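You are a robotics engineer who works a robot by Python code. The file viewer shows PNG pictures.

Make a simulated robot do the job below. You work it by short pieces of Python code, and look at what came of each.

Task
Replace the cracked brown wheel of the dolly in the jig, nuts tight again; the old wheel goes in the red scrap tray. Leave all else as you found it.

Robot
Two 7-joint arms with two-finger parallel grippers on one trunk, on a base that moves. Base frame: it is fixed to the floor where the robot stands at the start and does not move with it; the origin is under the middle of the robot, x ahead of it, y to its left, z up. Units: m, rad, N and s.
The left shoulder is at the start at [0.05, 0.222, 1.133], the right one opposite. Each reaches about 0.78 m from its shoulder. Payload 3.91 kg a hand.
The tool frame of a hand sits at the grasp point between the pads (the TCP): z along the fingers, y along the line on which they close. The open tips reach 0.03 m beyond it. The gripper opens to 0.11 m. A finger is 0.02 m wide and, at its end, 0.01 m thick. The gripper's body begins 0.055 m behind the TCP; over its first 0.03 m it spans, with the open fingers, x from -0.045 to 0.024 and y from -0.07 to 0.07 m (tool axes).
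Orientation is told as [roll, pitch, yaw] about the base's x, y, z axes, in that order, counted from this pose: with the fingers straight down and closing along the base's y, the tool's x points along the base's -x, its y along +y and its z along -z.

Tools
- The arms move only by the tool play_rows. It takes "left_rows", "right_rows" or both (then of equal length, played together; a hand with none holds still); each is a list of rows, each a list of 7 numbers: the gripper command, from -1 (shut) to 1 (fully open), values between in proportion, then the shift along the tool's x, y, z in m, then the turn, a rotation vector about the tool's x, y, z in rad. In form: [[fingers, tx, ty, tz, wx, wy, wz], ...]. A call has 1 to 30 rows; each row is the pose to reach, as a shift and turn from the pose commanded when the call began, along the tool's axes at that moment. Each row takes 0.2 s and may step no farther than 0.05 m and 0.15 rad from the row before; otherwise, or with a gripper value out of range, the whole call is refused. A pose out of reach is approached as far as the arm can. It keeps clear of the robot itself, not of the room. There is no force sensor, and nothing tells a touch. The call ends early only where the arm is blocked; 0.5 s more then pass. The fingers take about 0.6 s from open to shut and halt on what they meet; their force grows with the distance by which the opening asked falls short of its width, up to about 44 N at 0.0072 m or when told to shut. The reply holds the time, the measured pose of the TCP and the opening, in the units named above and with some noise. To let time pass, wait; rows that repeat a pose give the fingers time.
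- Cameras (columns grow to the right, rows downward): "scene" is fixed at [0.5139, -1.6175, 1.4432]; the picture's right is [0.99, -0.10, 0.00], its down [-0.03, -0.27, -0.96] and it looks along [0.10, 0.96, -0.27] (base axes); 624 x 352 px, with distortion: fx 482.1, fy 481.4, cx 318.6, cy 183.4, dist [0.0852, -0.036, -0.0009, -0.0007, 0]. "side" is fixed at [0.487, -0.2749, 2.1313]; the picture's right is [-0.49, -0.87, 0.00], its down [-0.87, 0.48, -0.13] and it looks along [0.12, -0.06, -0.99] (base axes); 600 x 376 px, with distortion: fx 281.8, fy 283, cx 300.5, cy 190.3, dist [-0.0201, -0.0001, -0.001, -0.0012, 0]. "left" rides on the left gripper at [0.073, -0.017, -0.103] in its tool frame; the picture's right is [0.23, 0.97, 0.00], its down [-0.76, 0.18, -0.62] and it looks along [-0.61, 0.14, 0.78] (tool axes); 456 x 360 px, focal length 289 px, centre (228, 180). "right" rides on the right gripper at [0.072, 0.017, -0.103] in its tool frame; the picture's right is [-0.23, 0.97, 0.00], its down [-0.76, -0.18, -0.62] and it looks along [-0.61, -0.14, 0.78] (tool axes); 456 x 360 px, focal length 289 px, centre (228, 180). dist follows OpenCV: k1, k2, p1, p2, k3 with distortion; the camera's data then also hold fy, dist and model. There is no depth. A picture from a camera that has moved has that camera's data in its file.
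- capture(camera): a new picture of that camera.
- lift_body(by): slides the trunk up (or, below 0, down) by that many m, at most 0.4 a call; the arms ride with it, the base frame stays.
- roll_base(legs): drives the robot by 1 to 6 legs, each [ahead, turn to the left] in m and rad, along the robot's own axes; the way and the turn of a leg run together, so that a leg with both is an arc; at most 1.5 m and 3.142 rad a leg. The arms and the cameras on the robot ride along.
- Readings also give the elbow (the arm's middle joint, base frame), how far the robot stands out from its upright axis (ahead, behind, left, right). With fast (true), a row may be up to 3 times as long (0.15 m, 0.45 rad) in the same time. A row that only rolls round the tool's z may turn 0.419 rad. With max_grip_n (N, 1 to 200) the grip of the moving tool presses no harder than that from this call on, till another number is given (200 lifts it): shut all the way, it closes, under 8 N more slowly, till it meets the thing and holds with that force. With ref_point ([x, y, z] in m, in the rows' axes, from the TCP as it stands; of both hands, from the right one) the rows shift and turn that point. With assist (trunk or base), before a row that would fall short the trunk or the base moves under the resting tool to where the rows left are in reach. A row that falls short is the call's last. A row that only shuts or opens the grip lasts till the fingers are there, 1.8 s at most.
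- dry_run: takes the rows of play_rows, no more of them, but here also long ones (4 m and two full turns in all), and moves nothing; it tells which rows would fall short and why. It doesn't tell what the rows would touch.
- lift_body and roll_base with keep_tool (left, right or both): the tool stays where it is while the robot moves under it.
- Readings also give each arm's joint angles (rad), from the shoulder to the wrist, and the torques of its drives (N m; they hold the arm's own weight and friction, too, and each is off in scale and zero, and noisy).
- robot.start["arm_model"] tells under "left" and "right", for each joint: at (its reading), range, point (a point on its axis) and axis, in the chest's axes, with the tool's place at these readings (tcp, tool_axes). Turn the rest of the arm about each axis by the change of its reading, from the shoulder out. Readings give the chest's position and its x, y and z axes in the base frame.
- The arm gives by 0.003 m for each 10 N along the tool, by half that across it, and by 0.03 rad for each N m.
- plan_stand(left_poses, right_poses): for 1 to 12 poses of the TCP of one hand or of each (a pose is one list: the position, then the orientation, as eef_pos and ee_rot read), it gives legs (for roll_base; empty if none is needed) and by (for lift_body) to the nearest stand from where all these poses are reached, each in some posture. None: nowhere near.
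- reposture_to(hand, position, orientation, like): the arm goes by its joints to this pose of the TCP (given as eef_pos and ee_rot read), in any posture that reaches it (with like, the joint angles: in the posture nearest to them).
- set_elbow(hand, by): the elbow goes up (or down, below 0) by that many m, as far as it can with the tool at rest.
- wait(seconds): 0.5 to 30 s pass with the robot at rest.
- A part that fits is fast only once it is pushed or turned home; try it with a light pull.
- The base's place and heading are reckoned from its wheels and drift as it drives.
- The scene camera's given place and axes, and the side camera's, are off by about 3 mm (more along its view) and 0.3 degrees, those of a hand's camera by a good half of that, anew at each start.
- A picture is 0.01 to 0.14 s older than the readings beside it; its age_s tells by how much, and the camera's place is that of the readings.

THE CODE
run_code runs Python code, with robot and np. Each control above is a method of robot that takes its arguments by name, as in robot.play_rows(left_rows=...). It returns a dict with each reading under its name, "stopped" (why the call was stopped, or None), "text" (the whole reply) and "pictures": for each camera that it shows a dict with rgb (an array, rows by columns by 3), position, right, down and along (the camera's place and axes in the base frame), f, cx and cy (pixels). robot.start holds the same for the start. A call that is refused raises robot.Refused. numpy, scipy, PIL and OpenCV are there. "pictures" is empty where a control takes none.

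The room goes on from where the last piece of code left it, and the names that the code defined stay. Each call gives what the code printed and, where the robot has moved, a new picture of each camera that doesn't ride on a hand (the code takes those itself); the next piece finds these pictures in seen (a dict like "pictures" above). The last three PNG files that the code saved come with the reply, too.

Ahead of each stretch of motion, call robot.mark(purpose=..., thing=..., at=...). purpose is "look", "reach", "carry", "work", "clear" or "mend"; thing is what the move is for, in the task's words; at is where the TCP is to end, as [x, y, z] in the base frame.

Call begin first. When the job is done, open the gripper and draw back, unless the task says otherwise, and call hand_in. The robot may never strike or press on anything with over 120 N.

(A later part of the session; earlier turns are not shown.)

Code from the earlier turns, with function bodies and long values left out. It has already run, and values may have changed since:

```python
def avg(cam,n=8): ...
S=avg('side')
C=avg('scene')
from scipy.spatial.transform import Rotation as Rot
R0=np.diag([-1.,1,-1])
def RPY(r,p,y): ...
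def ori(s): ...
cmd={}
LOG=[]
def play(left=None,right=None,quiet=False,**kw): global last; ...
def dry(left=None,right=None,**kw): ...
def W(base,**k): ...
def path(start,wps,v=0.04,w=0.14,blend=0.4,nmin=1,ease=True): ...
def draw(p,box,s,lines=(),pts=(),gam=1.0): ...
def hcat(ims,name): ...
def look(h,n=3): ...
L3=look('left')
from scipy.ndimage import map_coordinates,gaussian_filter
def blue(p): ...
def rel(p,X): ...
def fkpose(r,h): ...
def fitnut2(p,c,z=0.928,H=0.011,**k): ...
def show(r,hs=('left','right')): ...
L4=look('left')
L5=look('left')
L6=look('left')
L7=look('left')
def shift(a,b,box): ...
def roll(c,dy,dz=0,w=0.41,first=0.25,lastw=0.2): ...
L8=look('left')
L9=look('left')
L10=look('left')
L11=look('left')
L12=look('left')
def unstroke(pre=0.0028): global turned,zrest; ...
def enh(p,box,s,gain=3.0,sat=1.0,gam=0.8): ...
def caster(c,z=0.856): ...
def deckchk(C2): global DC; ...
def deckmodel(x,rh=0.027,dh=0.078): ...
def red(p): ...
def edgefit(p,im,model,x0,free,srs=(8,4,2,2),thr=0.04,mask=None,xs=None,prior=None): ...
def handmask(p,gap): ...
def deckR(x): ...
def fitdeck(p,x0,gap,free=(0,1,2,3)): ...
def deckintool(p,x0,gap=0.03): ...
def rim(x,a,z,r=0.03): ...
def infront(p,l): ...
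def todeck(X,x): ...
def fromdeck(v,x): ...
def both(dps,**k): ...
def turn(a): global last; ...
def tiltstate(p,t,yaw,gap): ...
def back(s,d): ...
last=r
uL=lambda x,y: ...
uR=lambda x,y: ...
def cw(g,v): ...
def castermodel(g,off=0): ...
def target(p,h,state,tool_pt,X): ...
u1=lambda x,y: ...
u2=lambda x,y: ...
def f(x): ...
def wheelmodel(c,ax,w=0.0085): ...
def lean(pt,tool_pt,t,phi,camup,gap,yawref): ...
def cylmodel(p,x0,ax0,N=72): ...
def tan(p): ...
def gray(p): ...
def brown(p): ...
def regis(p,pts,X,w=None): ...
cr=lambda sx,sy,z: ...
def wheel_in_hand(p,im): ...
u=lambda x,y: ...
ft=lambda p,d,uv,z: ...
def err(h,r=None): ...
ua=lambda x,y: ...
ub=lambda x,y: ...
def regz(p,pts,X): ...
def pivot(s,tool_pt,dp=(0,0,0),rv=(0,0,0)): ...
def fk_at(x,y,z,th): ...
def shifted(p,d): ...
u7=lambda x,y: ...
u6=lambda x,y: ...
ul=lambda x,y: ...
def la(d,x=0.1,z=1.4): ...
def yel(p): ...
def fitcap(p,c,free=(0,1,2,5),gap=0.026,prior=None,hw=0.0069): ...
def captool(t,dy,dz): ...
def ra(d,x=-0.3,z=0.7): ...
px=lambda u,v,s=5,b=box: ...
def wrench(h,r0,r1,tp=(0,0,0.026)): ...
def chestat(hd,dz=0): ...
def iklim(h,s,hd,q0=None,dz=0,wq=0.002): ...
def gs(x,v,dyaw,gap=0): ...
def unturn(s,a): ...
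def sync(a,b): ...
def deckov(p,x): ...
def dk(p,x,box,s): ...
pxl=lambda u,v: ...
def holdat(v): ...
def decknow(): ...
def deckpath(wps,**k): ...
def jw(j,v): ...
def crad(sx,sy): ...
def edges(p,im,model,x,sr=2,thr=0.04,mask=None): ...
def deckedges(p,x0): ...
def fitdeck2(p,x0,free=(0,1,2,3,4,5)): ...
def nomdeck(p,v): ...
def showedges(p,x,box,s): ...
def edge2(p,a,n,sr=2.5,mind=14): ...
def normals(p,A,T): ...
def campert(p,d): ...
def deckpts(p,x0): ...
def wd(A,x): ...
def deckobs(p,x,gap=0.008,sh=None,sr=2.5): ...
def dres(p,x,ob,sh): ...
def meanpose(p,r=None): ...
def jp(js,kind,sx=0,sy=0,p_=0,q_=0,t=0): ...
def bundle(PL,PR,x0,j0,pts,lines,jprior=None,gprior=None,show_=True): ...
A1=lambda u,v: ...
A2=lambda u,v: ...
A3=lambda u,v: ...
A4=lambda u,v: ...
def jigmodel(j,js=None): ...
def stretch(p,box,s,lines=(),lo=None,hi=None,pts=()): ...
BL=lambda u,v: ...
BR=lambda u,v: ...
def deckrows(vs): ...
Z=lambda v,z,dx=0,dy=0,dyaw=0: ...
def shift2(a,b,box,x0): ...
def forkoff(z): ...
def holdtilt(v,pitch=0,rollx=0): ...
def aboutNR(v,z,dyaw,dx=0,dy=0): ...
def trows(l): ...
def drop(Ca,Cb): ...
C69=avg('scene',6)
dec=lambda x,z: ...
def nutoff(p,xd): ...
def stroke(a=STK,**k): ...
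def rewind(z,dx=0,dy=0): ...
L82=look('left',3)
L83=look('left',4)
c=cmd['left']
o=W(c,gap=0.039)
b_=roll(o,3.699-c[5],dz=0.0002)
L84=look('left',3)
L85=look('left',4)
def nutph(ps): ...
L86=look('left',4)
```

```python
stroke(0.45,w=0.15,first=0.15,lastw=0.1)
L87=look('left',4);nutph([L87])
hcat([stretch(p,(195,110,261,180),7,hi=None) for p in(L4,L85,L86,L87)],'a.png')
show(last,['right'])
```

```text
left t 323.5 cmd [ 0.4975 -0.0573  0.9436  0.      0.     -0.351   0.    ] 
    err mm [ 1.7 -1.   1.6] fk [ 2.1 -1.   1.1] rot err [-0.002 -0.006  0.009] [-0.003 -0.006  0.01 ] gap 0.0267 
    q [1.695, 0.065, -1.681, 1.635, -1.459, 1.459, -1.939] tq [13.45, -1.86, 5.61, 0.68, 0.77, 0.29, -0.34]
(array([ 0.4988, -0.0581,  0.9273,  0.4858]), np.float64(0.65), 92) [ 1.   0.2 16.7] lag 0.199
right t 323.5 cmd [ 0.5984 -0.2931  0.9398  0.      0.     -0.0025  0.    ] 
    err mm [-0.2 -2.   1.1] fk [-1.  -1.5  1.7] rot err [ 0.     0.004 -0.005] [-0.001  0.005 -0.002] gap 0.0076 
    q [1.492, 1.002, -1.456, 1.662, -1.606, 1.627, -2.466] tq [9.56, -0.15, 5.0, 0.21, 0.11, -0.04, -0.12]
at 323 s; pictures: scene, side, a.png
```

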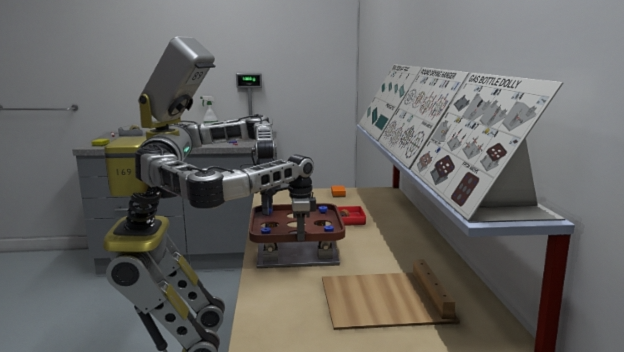

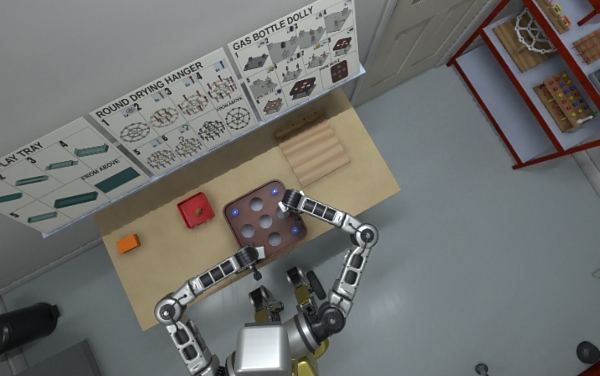

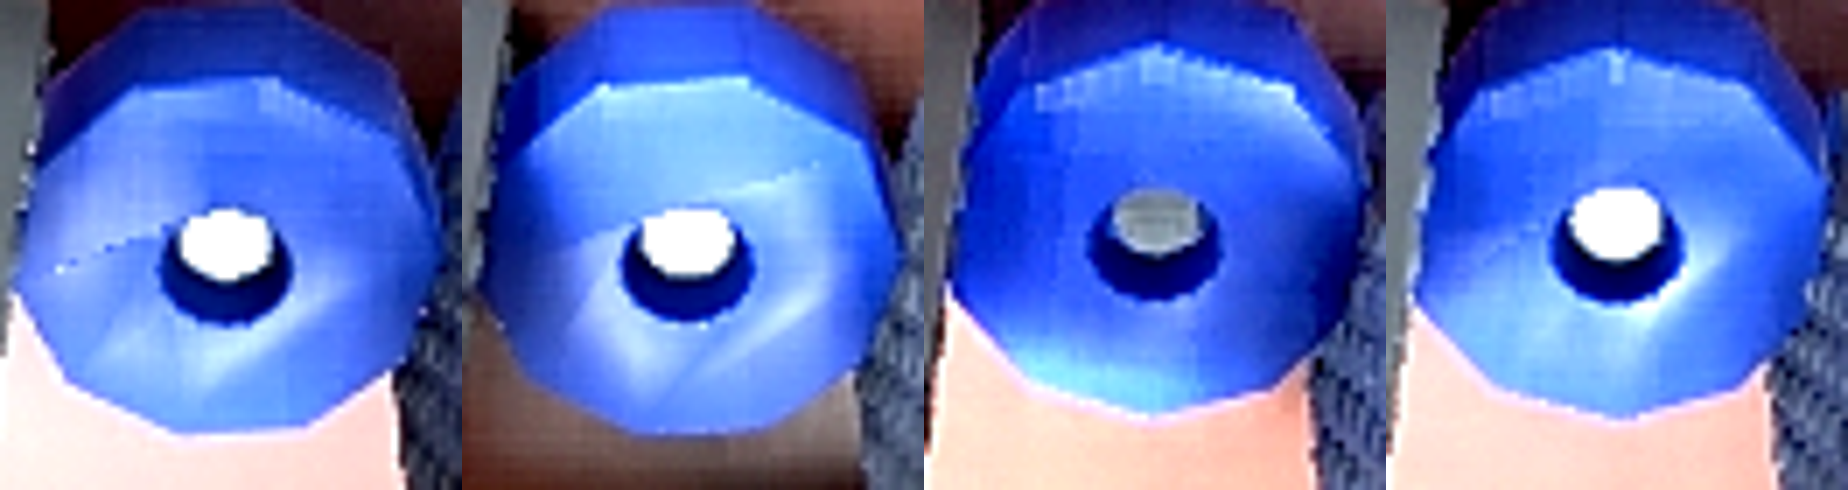

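```python
stroke(0.45,w=0.15,first=0.15,lastw=0.1)
L88=look('left',4);nutph([L88])
hcat([stretch(p,(195,110,261,180),7,hi=None) for p in(L4,L86,L87,L88)],'a.png')
show(last,['right'])
C88=avg('scene',4);drop(C69,C88)
```

```text
left t 324.6 cmd [ 0.4975 -0.0573  0.9435  0.      0.     -0.801   0.    ] 
    err mm [ 1.9 -2.  -0.1] fk [ 1.3 -1.6  0.9] rot err [-0.005 -0.006  0.008] [-0.004 -0.007  0.009] gap 0.0267 
    q [1.679, 0.066, -1.665, 1.637, -1.475, 1.473, -2.386] tq [14.16, -1.35, 5.27, -0.19, 0.19, 0.2, -0.48]
(array([ 0.4971, -0.0578,  0.9283,  0.0287]), np.float64(0.59), 92) [ 1.3  0.2 16.2] lag 0.194
right t 324.6 cmd [ 0.5984 -0.2931  0.9398  0.      0.     -0.0025  0.    ] 
    err mm [-0.3 -2.   1.1] fk [-1.  -1.7  1.8] rot err [-0.001  0.004 -0.005] [-0.001  0.004 -0.002] gap 0.0076 
    q [1.492, 1.002, -1.456, 1.662, -1.607, 1.627, -2.466] tq [9.59, -0.15, 5.08, 0.68, 0.07, 0.01, -0.11]
NRnut (array([-0.01, -0.01]), 4.6)
FRnut (array([0.  , 0.11]), 4.4)
FLnut (array([-0.02,  0.14]), 2.6)
NLrim (array([-0.28,  0.17]), 13.6)
jig (array([0.02, 0.  ]), 2.2)
at 325 s; pictures: scene, side, a.png
```

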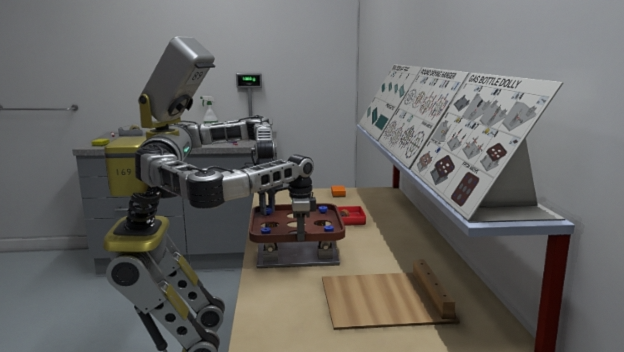

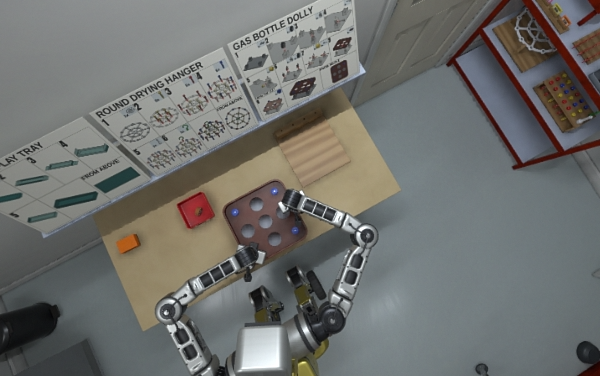

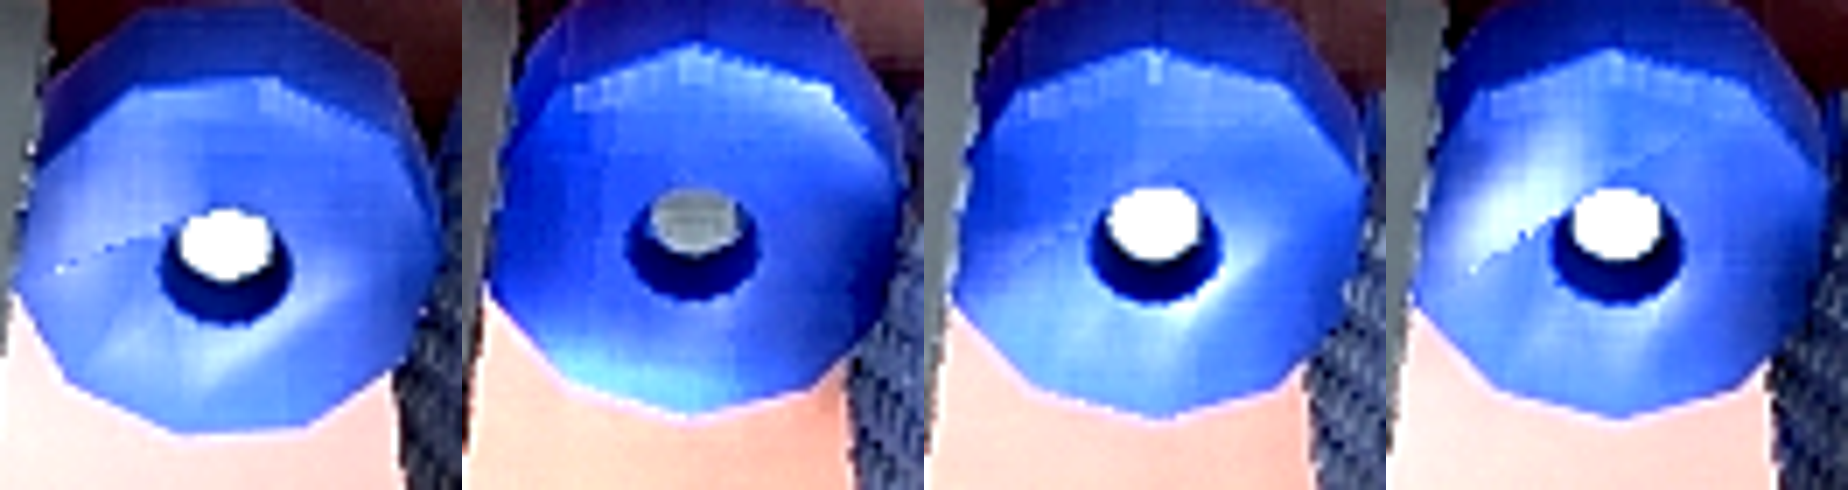

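```python
stroke(0.5,w=0.15,first=0.15,lastw=0.08)
L89=look('left',4);nutph([L89])
hcat([stretch(p,(195,110,261,180),7,hi=None) for p in(L4,L87,L88,L89)],'a.png')
show(last,['right'])
C89=avg('scene',4);drop(C88,C89)
```

```text
left t 325.7 cmd [ 0.4975 -0.0573  0.9434  0.      0.     -1.301   0.    ] 
    err mm [ 1.4 -2.4 -0.1] fk [ 1.3 -1.7  1.5] rot err [-0.003 -0.003  0.015] [-0.002 -0.006  0.014] gap 0.0267 
    q [1.665, 0.066, -1.649, 1.635, -1.487, 1.491, -2.88] tq [13.23, -0.67, 5.73, 0.22, 0.22, 0.11, -0.56]
(array([ 0.4979, -0.0591,  0.9278,  0.1564]), np.float64(0.6), 89) [ 1.1  0.4 16.4] lag 0.187
right t 325.7 cmd [ 0.5984 -0.2931  0.9398  0.      0.     -0.0025  0.    ] 
    err mm [-0.3 -2.   1.2] fk [-1.1 -1.8  1.8] rot err [-0.001  0.004 -0.005] [-0.001  0.004 -0.004] gap 0.0076 
    q [1.492, 1.002, -1.456, 1.662, -1.607, 1.627, -2.464] tq [9.49, 0.16, 5.03, 0.48, 0.07, -0.08, -0.14]
NRnut (array([-0., -0.]), 1.6)
FRnut (array([ 0.01, -0.  ]), 1.0)
FLnut (array([0.01, 0.  ]), 1.2)
NLrim (array([-0.04, -0.  ]), 7.0)
jig (array([-0.01,  0.  ]), 0.8)
at 326 s; pictures: scene, side, a.png
```

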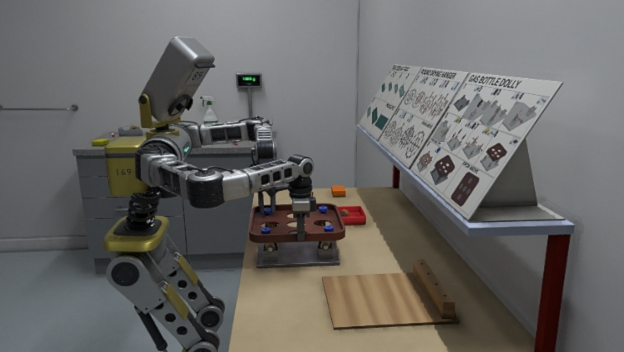

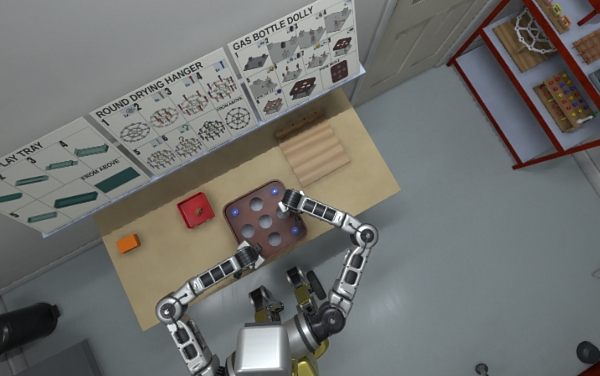

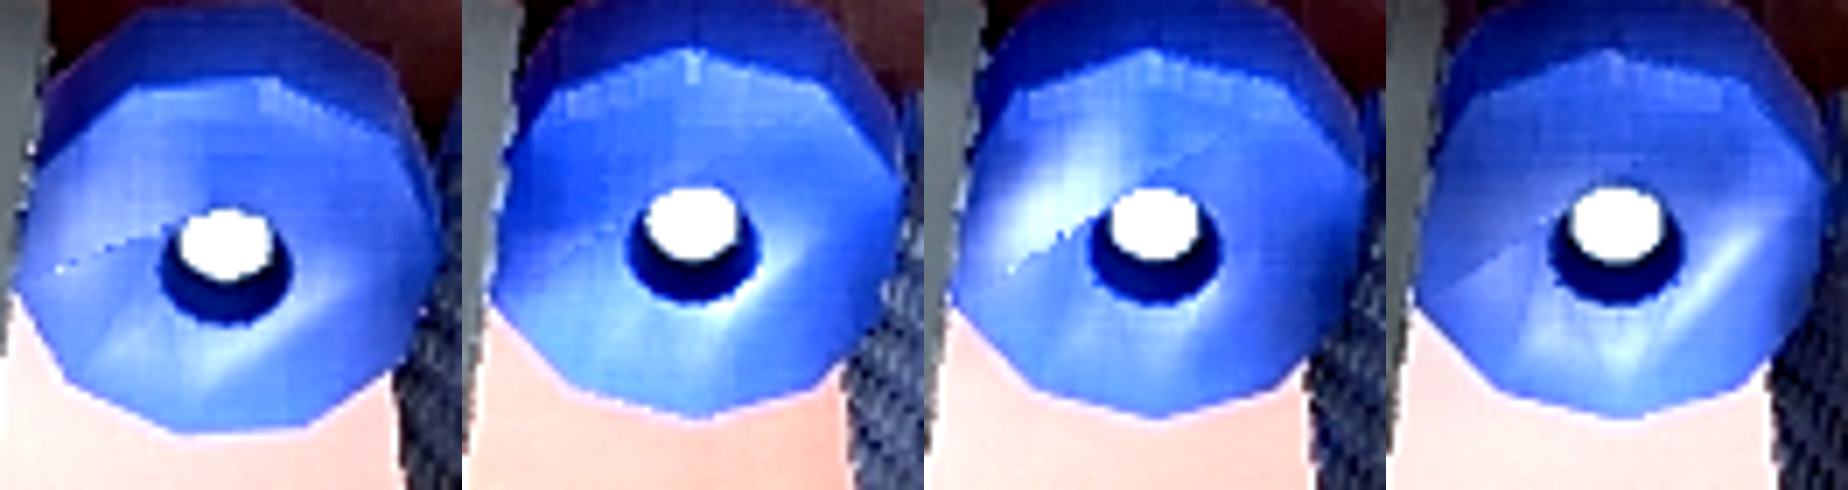

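```python
def studdepth(p):
    a=p['rgb'].astype(float);lum=a[...,0]
    # bore centre and far edge, stud far edge
    best=None
    reg=gaussian_filter(a[...,0]-0.5*a[...,2],1.0)[130:160,215:240];v,u=np.unravel_index(reg.argmax(),reg.shape);u+=215;v+=130
    w=np.clip(a[v-3:v+3,u-10:u+11,0]-a[v-3:v+3,u-10:u+11,0].max()*0.6,0,None).sum(0);uc=u-10+w@np.arange(21)/w.sum()
    vs=np.arange(v-12,v+20,0.1)
    pr=np.mean([np.stack([map_coordinates(a[...,c],[vs,np.full_like(vs,uc+k)],order=1) for c in range(3)],1) for k in(-2,-1,0,1,2)],0)
    g=np.gradient(gaussian_filter(pr,(4,0)),axis=0)
    def peak(sig,lo,hi):
        m=(vs>=lo)&(vs<=hi);s=np.where(m,sig,0);k=s.argmax();wv=np.clip(s-0.6*s[k],0,None)*(abs(np.arange(len(s))-k)<15);return wv@vs/wv.sum()
    e1=peak(-g[:,0],v,v+10);e0=peak(g[:,0],v-10,v);e2=peak(g[:,2],e1+3,e1+14)
    return round(e1-e0,2),round(e2-e1,2),round(e2-e0,2)
for nm,p,t in[('L3',L3,0),('L4',L4,0),('L5',L5,.25),('L6',L6,.54),('L7',L7,.87),('L8',L8,.87),('L9',L9,1.32),('L10',L10,1.77),('L11',L11,2.22),('L12',L12,2.67)]+[(k,globals()[k],None) for k in('L79','L80','L81','L82','L83','L84','L85','L86','L87','L88','L89')]:
    print(nm,t,studdepth(p))
nutph([L4,L5,L6,L7])
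for i in(2,3,4,5):
    c,r=LOG[i];print(Rot.from_matrix(RPY(*r['left_ee_rot'])@ori(c['left']).T).as_rotvec(),Rot.from_matrix(fkpose(r,'left')[1]@ori(c['left']).T).as_rotvec())
```

```text
L3 0 (np.float64(9.15), np.float64(6.67), np.float64(15.83))
L4 0 (np.float64(9.52), np.float64(6.83), np.float64(16.35))
L5 0.25 (np.float64(5.5), np.float64(7.98), np.float64(13.48))
L6 0.54 (np.float64(8.49), np.float64(7.07), np.float64(15.56))
L7 0.87 (np.float64(8.25), np.float64(7.81), np.float64(16.06))
L8 0.87 (np.float64(8.07), np.float64(7.93), np.float64(16.0))
L9 1.32 (np.float64(7.28), np.float64(8.41), np.float64(15.69))
L10 1.77 (np.float64(6.62), np.float64(9.33), np.float64(15.95))
L11 2.22 (np.float64(5.0), np.float64(9.84), np.float64(14.84))
L12 2.67 (np.float64(5.48), np.float64(10.56), np.float64(16.03))
L79 None (np.float64(6.12), np.float64(9.84), np.float64(15.95))
L80 None (np.float64(6.16), np.float64(9.89), np.float64(16.05))
L81 None (np.float64(7.66), np.float64(9.0), np.float64(16.66))
L82 None (np.float64(7.85), np.float64(8.49), np.float64(16.35))
L83 None (np.float64(8.81), np.float64(7.59), np.float64(16.39))
L84 None (np.float64(8.79), np.float64(7.19), np.float64(15.99))
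L85 None (np.float64(9.08), np.float64(6.87), np.float64(15.95))
L86 None (np.float64(9.22), np.float64(6.76), np.float64(15.98))
L87 None (np.float64(9.85), np.float64(6.42), np.float64(16.27))
L88 None (np.float64(9.59), np.float64(6.55), np.float64(16.14))
L89 None (np.float64(10.0), np.float64(6.67), np.float64(16.67))
(array([ 0.4968, -0.0658,  0.9281,  0.2906]), np.float64(0.33), 88) [ 0.1  0.  15.5] lag -0.008
(array([ 0.4985, -0.0661,  0.9286,  0.6141]), np.float64(0.32), 87) [-0.5  0.1 16.3] lag 0.002
(array([ 0.4986, -0.0675,  0.9305,  0.5191]), np.float64(0.36), 94) [ 0.9 -0.3 13.7] lag -0.006
(array([ 0.4966, -0.0669,  0.932 ,  0.1167]), np.float64(0.36), 91) [-0.4 -0.  16.1] lag 0.005
[-0.0046  0.0009  0.002 ] [-0.0041  0.0013  0.0024]
[-0.003   0.0021  0.001 ] [-0.0023  0.0022 -0.0009]
[ 0.0017  0.004  -0.001 ] [ 0.0009  0.0047 -0.0009]
[-0.0025  0.0085  0.0022] [-0.0041  0.0066  0.0037]
at 326 s; pictures: none, as the robot has not moved
```

```python
l_=W(cmd['left'],gap=0.04);r_=W(cmd['right'],gap=0.028)
le=W(l_,p=[0.45,0.04,1.07],yaw=-0.4,gap=0.07);re=W(r_,p=[0.52,-0.33,1.07],gap=0.07)
sl=path(l_,[W(l_,dz=0.06,gap=0.044),le],v=0.03,w=0.14,blend=0.5);sr=path(r_,[W(r_,dz=0.06,gap=0.032),re],v=0.03,blend=0.5,nmin=len(sl))
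print(len(sl),len(sr),dry(left=sl,right=sr))
robot.mark(purpose='clear',thing='blue nut and dolly',at=le[:3].tolist())
play(left=[l_]+sl,right=[r_]+sr)
Cz=avg('scene',8);Sz=avg('side',8);Lz=look('left',3);Rz_=look('right',3)
for nm,b,x0 in [('NRnut',(258,225,274,235),(0,-.6)),('FRnut',(321,223,336,233),(0,-.6)),('NLnut',(260,206,275,217),(0,-.6)),('FLnut',(317,205,330,215),(0,-.6)),('NRfork',(262,243,278,249),(0,-.6)),('FRfork',(317,242,333,248),(0,-.6)),('jig',(255,260,345,272),(0,-.6)),('tray',(352,205,370,228),(0,0)),('orange',(329,183,349,199),(0,0)),('board',(318,255,462,332),(0,0))]: print(nm,shift2(C,Cz,b,x0))
hcat([draw(C,(230,175,380,285),6,gam=0.7),draw(Cz,(230,175,380,285),6,gam=0.7)],'a.png')
hcat([draw(S,(100,100,400,330),3,gam=0.8),draw(Sz,(100,100,400,330),3,gam=0.8)],'b.png')
hcat([draw(Lz,(0,0,456,360),2,gam=0.8),draw(Rz_,(0,0,456,360),2,gam=0.8)],'c.png')
```

```text
10 10 every row is in reach
left t 329.6 cmd [ 0.45  0.04  1.07  0.    0.   -0.4   0.07] 
    err mm [ 1.9 -2.8  1.5] fk [ 0.2 -1.7  1.2] rot err [-0.002 -0.001  0.001] [-0.001 -0.001 -0.   ] gap 0.0698 
    q [1.963, 0.401, -1.508, 1.967, -1.155, 1.625, -1.967] tq [13.15, 0.15, 5.22, -2.03, 0.11, 0.0, -0.12]
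right t 329.6 cmd [ 0.52   -0.33    1.07    0.      0.     -0.0025  0.07  ] 
    err mm [ 0.6 -0.1 -0.6] fk [ 0.3 -0.5 -1.6] rot err [-0.005 -0.001 -0.002] [-0.003 -0.    -0.001] gap 0.0695 
    q [1.707, 1.21, -1.292, 1.871, -1.398, 1.944, -2.424] tq [7.7, -1.31, 5.22, -0.71, -0.04, -0.05, -0.01]
NRnut (array([-0.38, -0.64]), 7.1)
FRnut (array([-0.46, -0.63]), 5.1)
NLnut (array([-0.32, -0.44]), 4.9)
FLnut (array([-0.6 , -0.48]), 3.3)
NRfork (array([-0.44, -0.64]), 3.3)
FRfork (array([-0.33, -0.65]), 5.7)
jig (array([-0.47, -0.66]), 8.6)
tray (array([0.01, 0.  ]), 0.7)
orange (array([0.01, 0.01]), 0.7)
board (array([-0.03, -0.01]), 10.5)
at 330 s; pictures: scene, side, a.png, b.png, c.png
```

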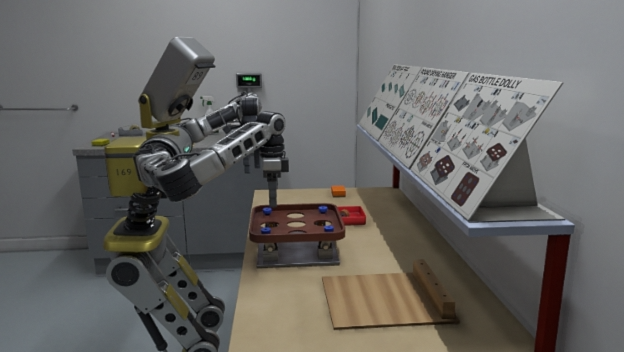

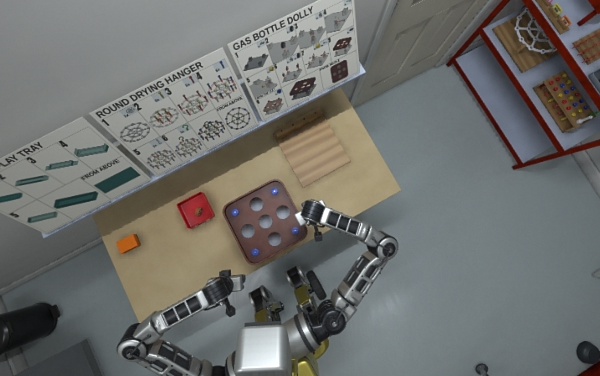

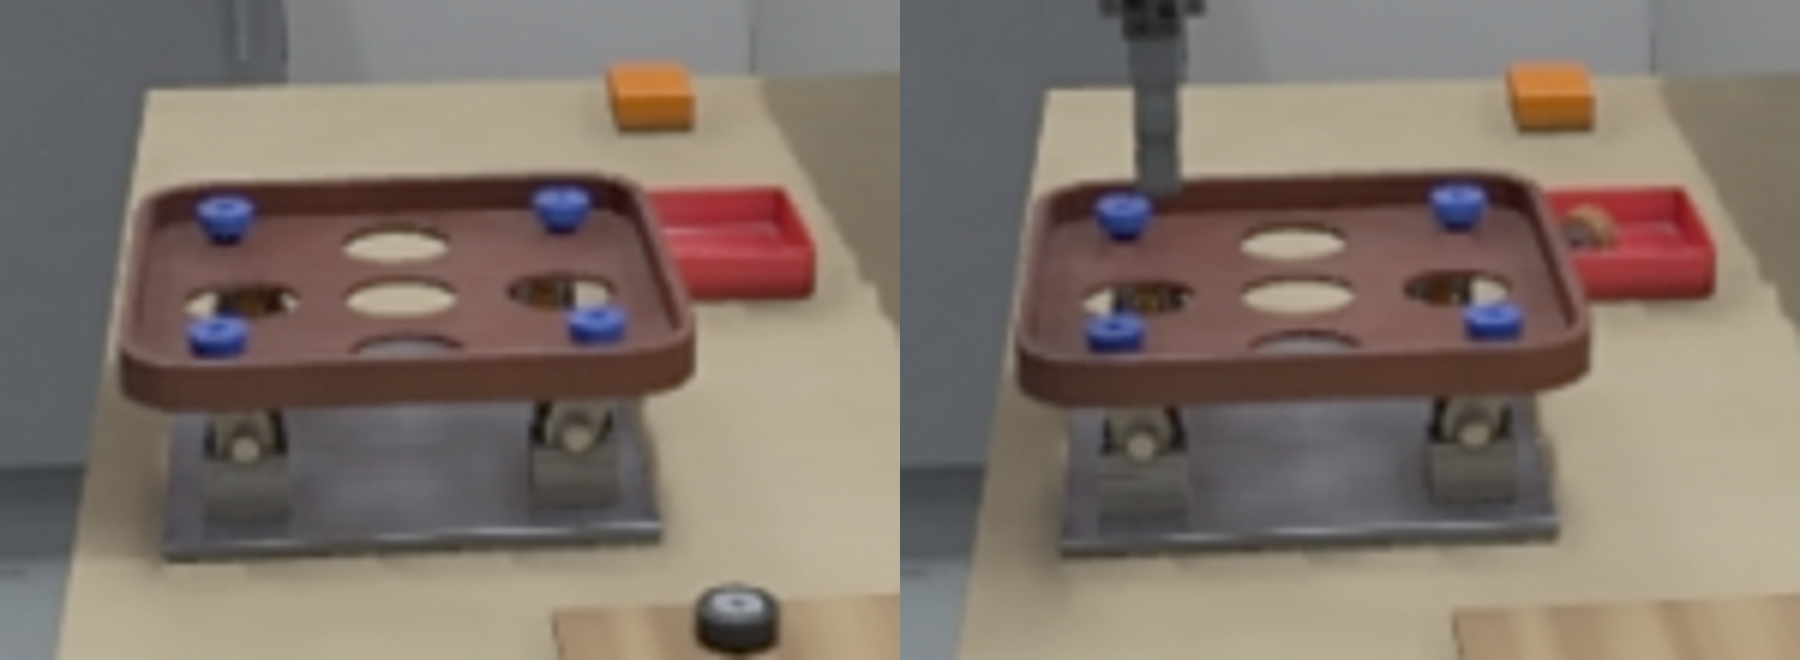

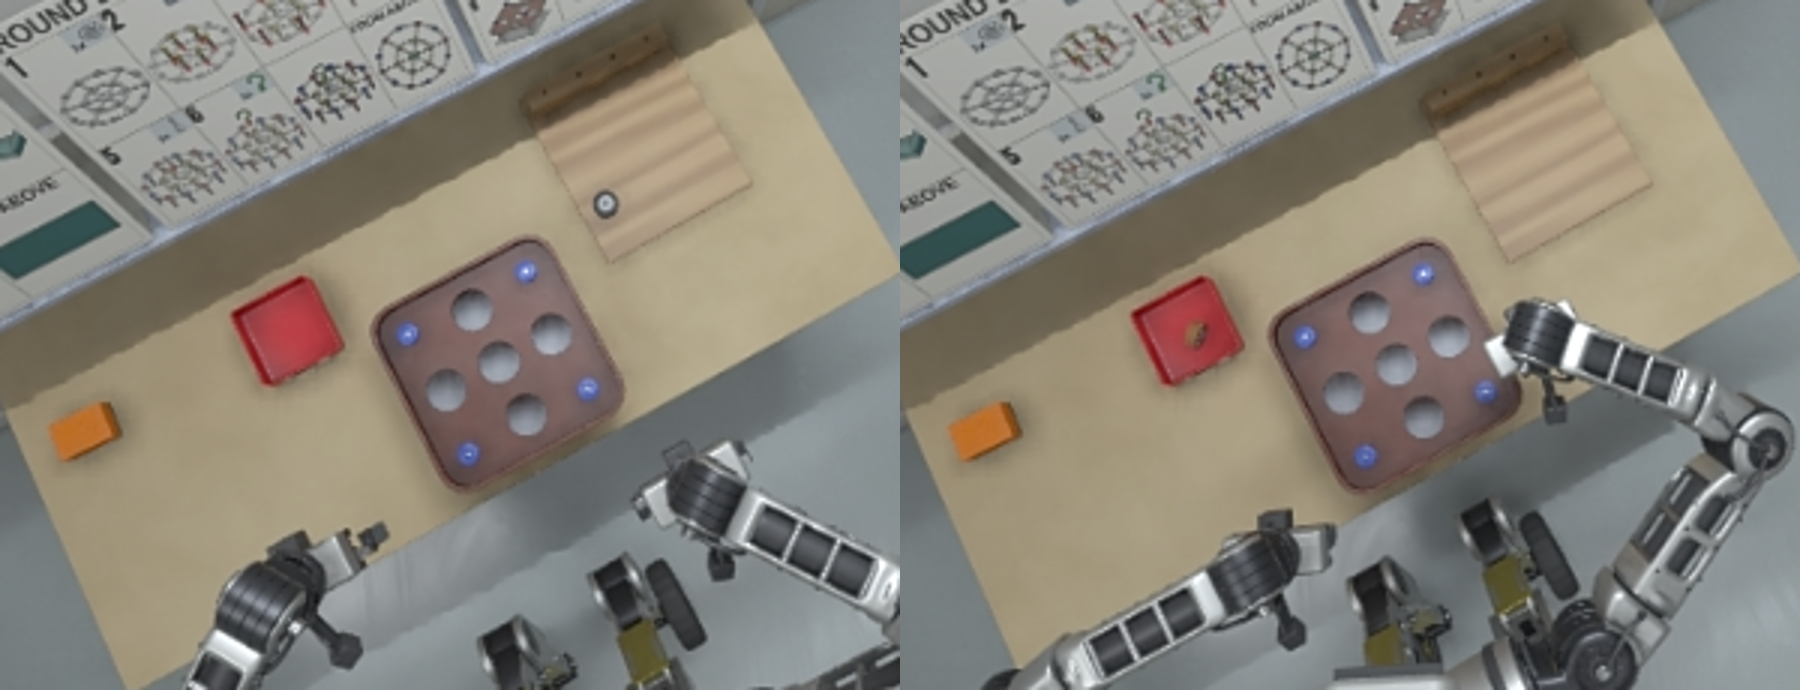

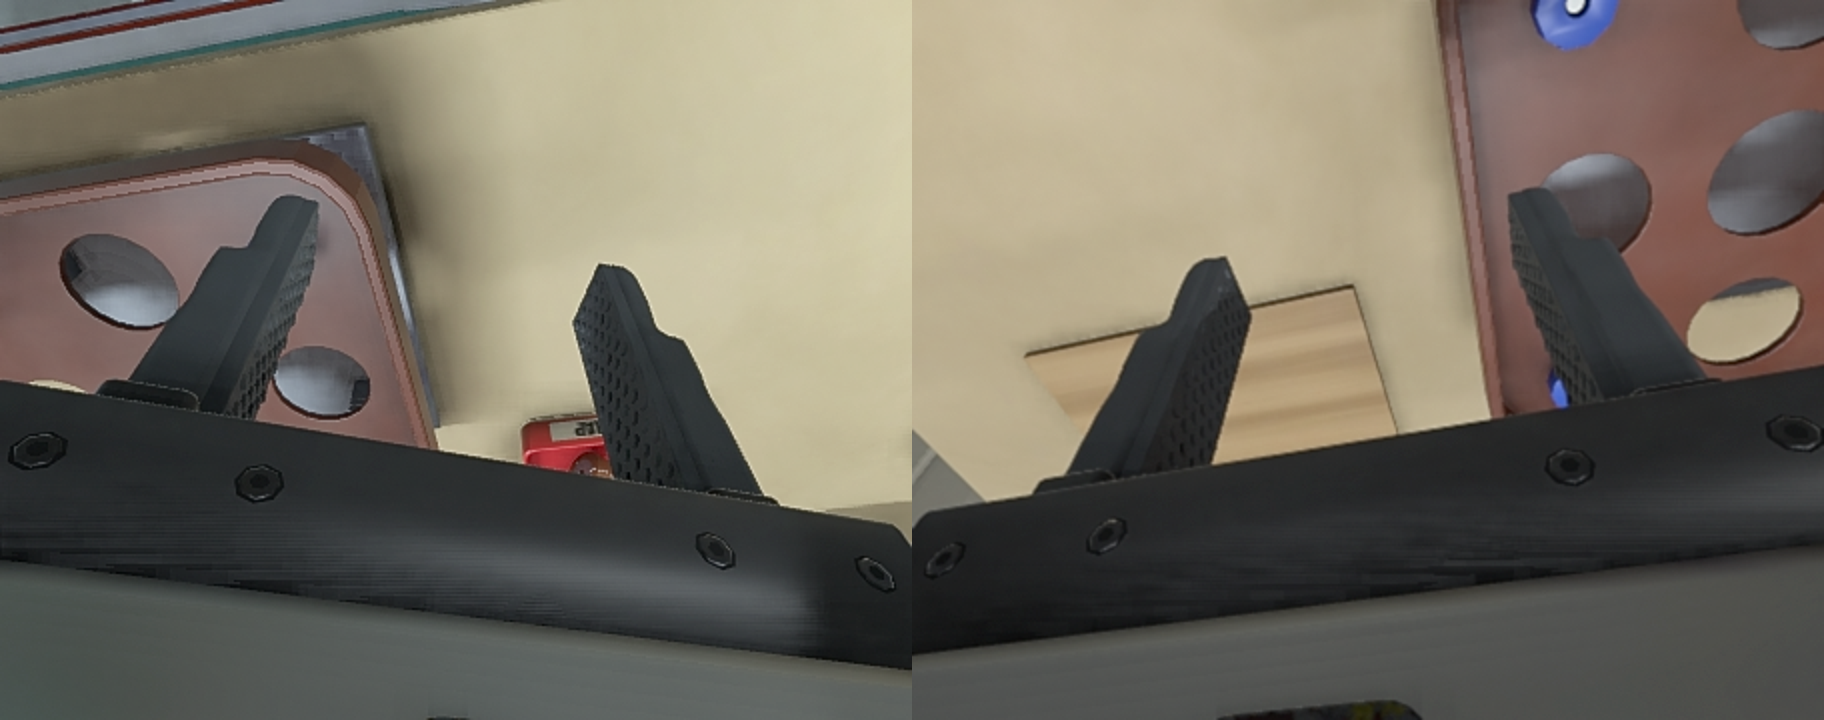

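Request:
hand_in()

```text
Handed in.
```

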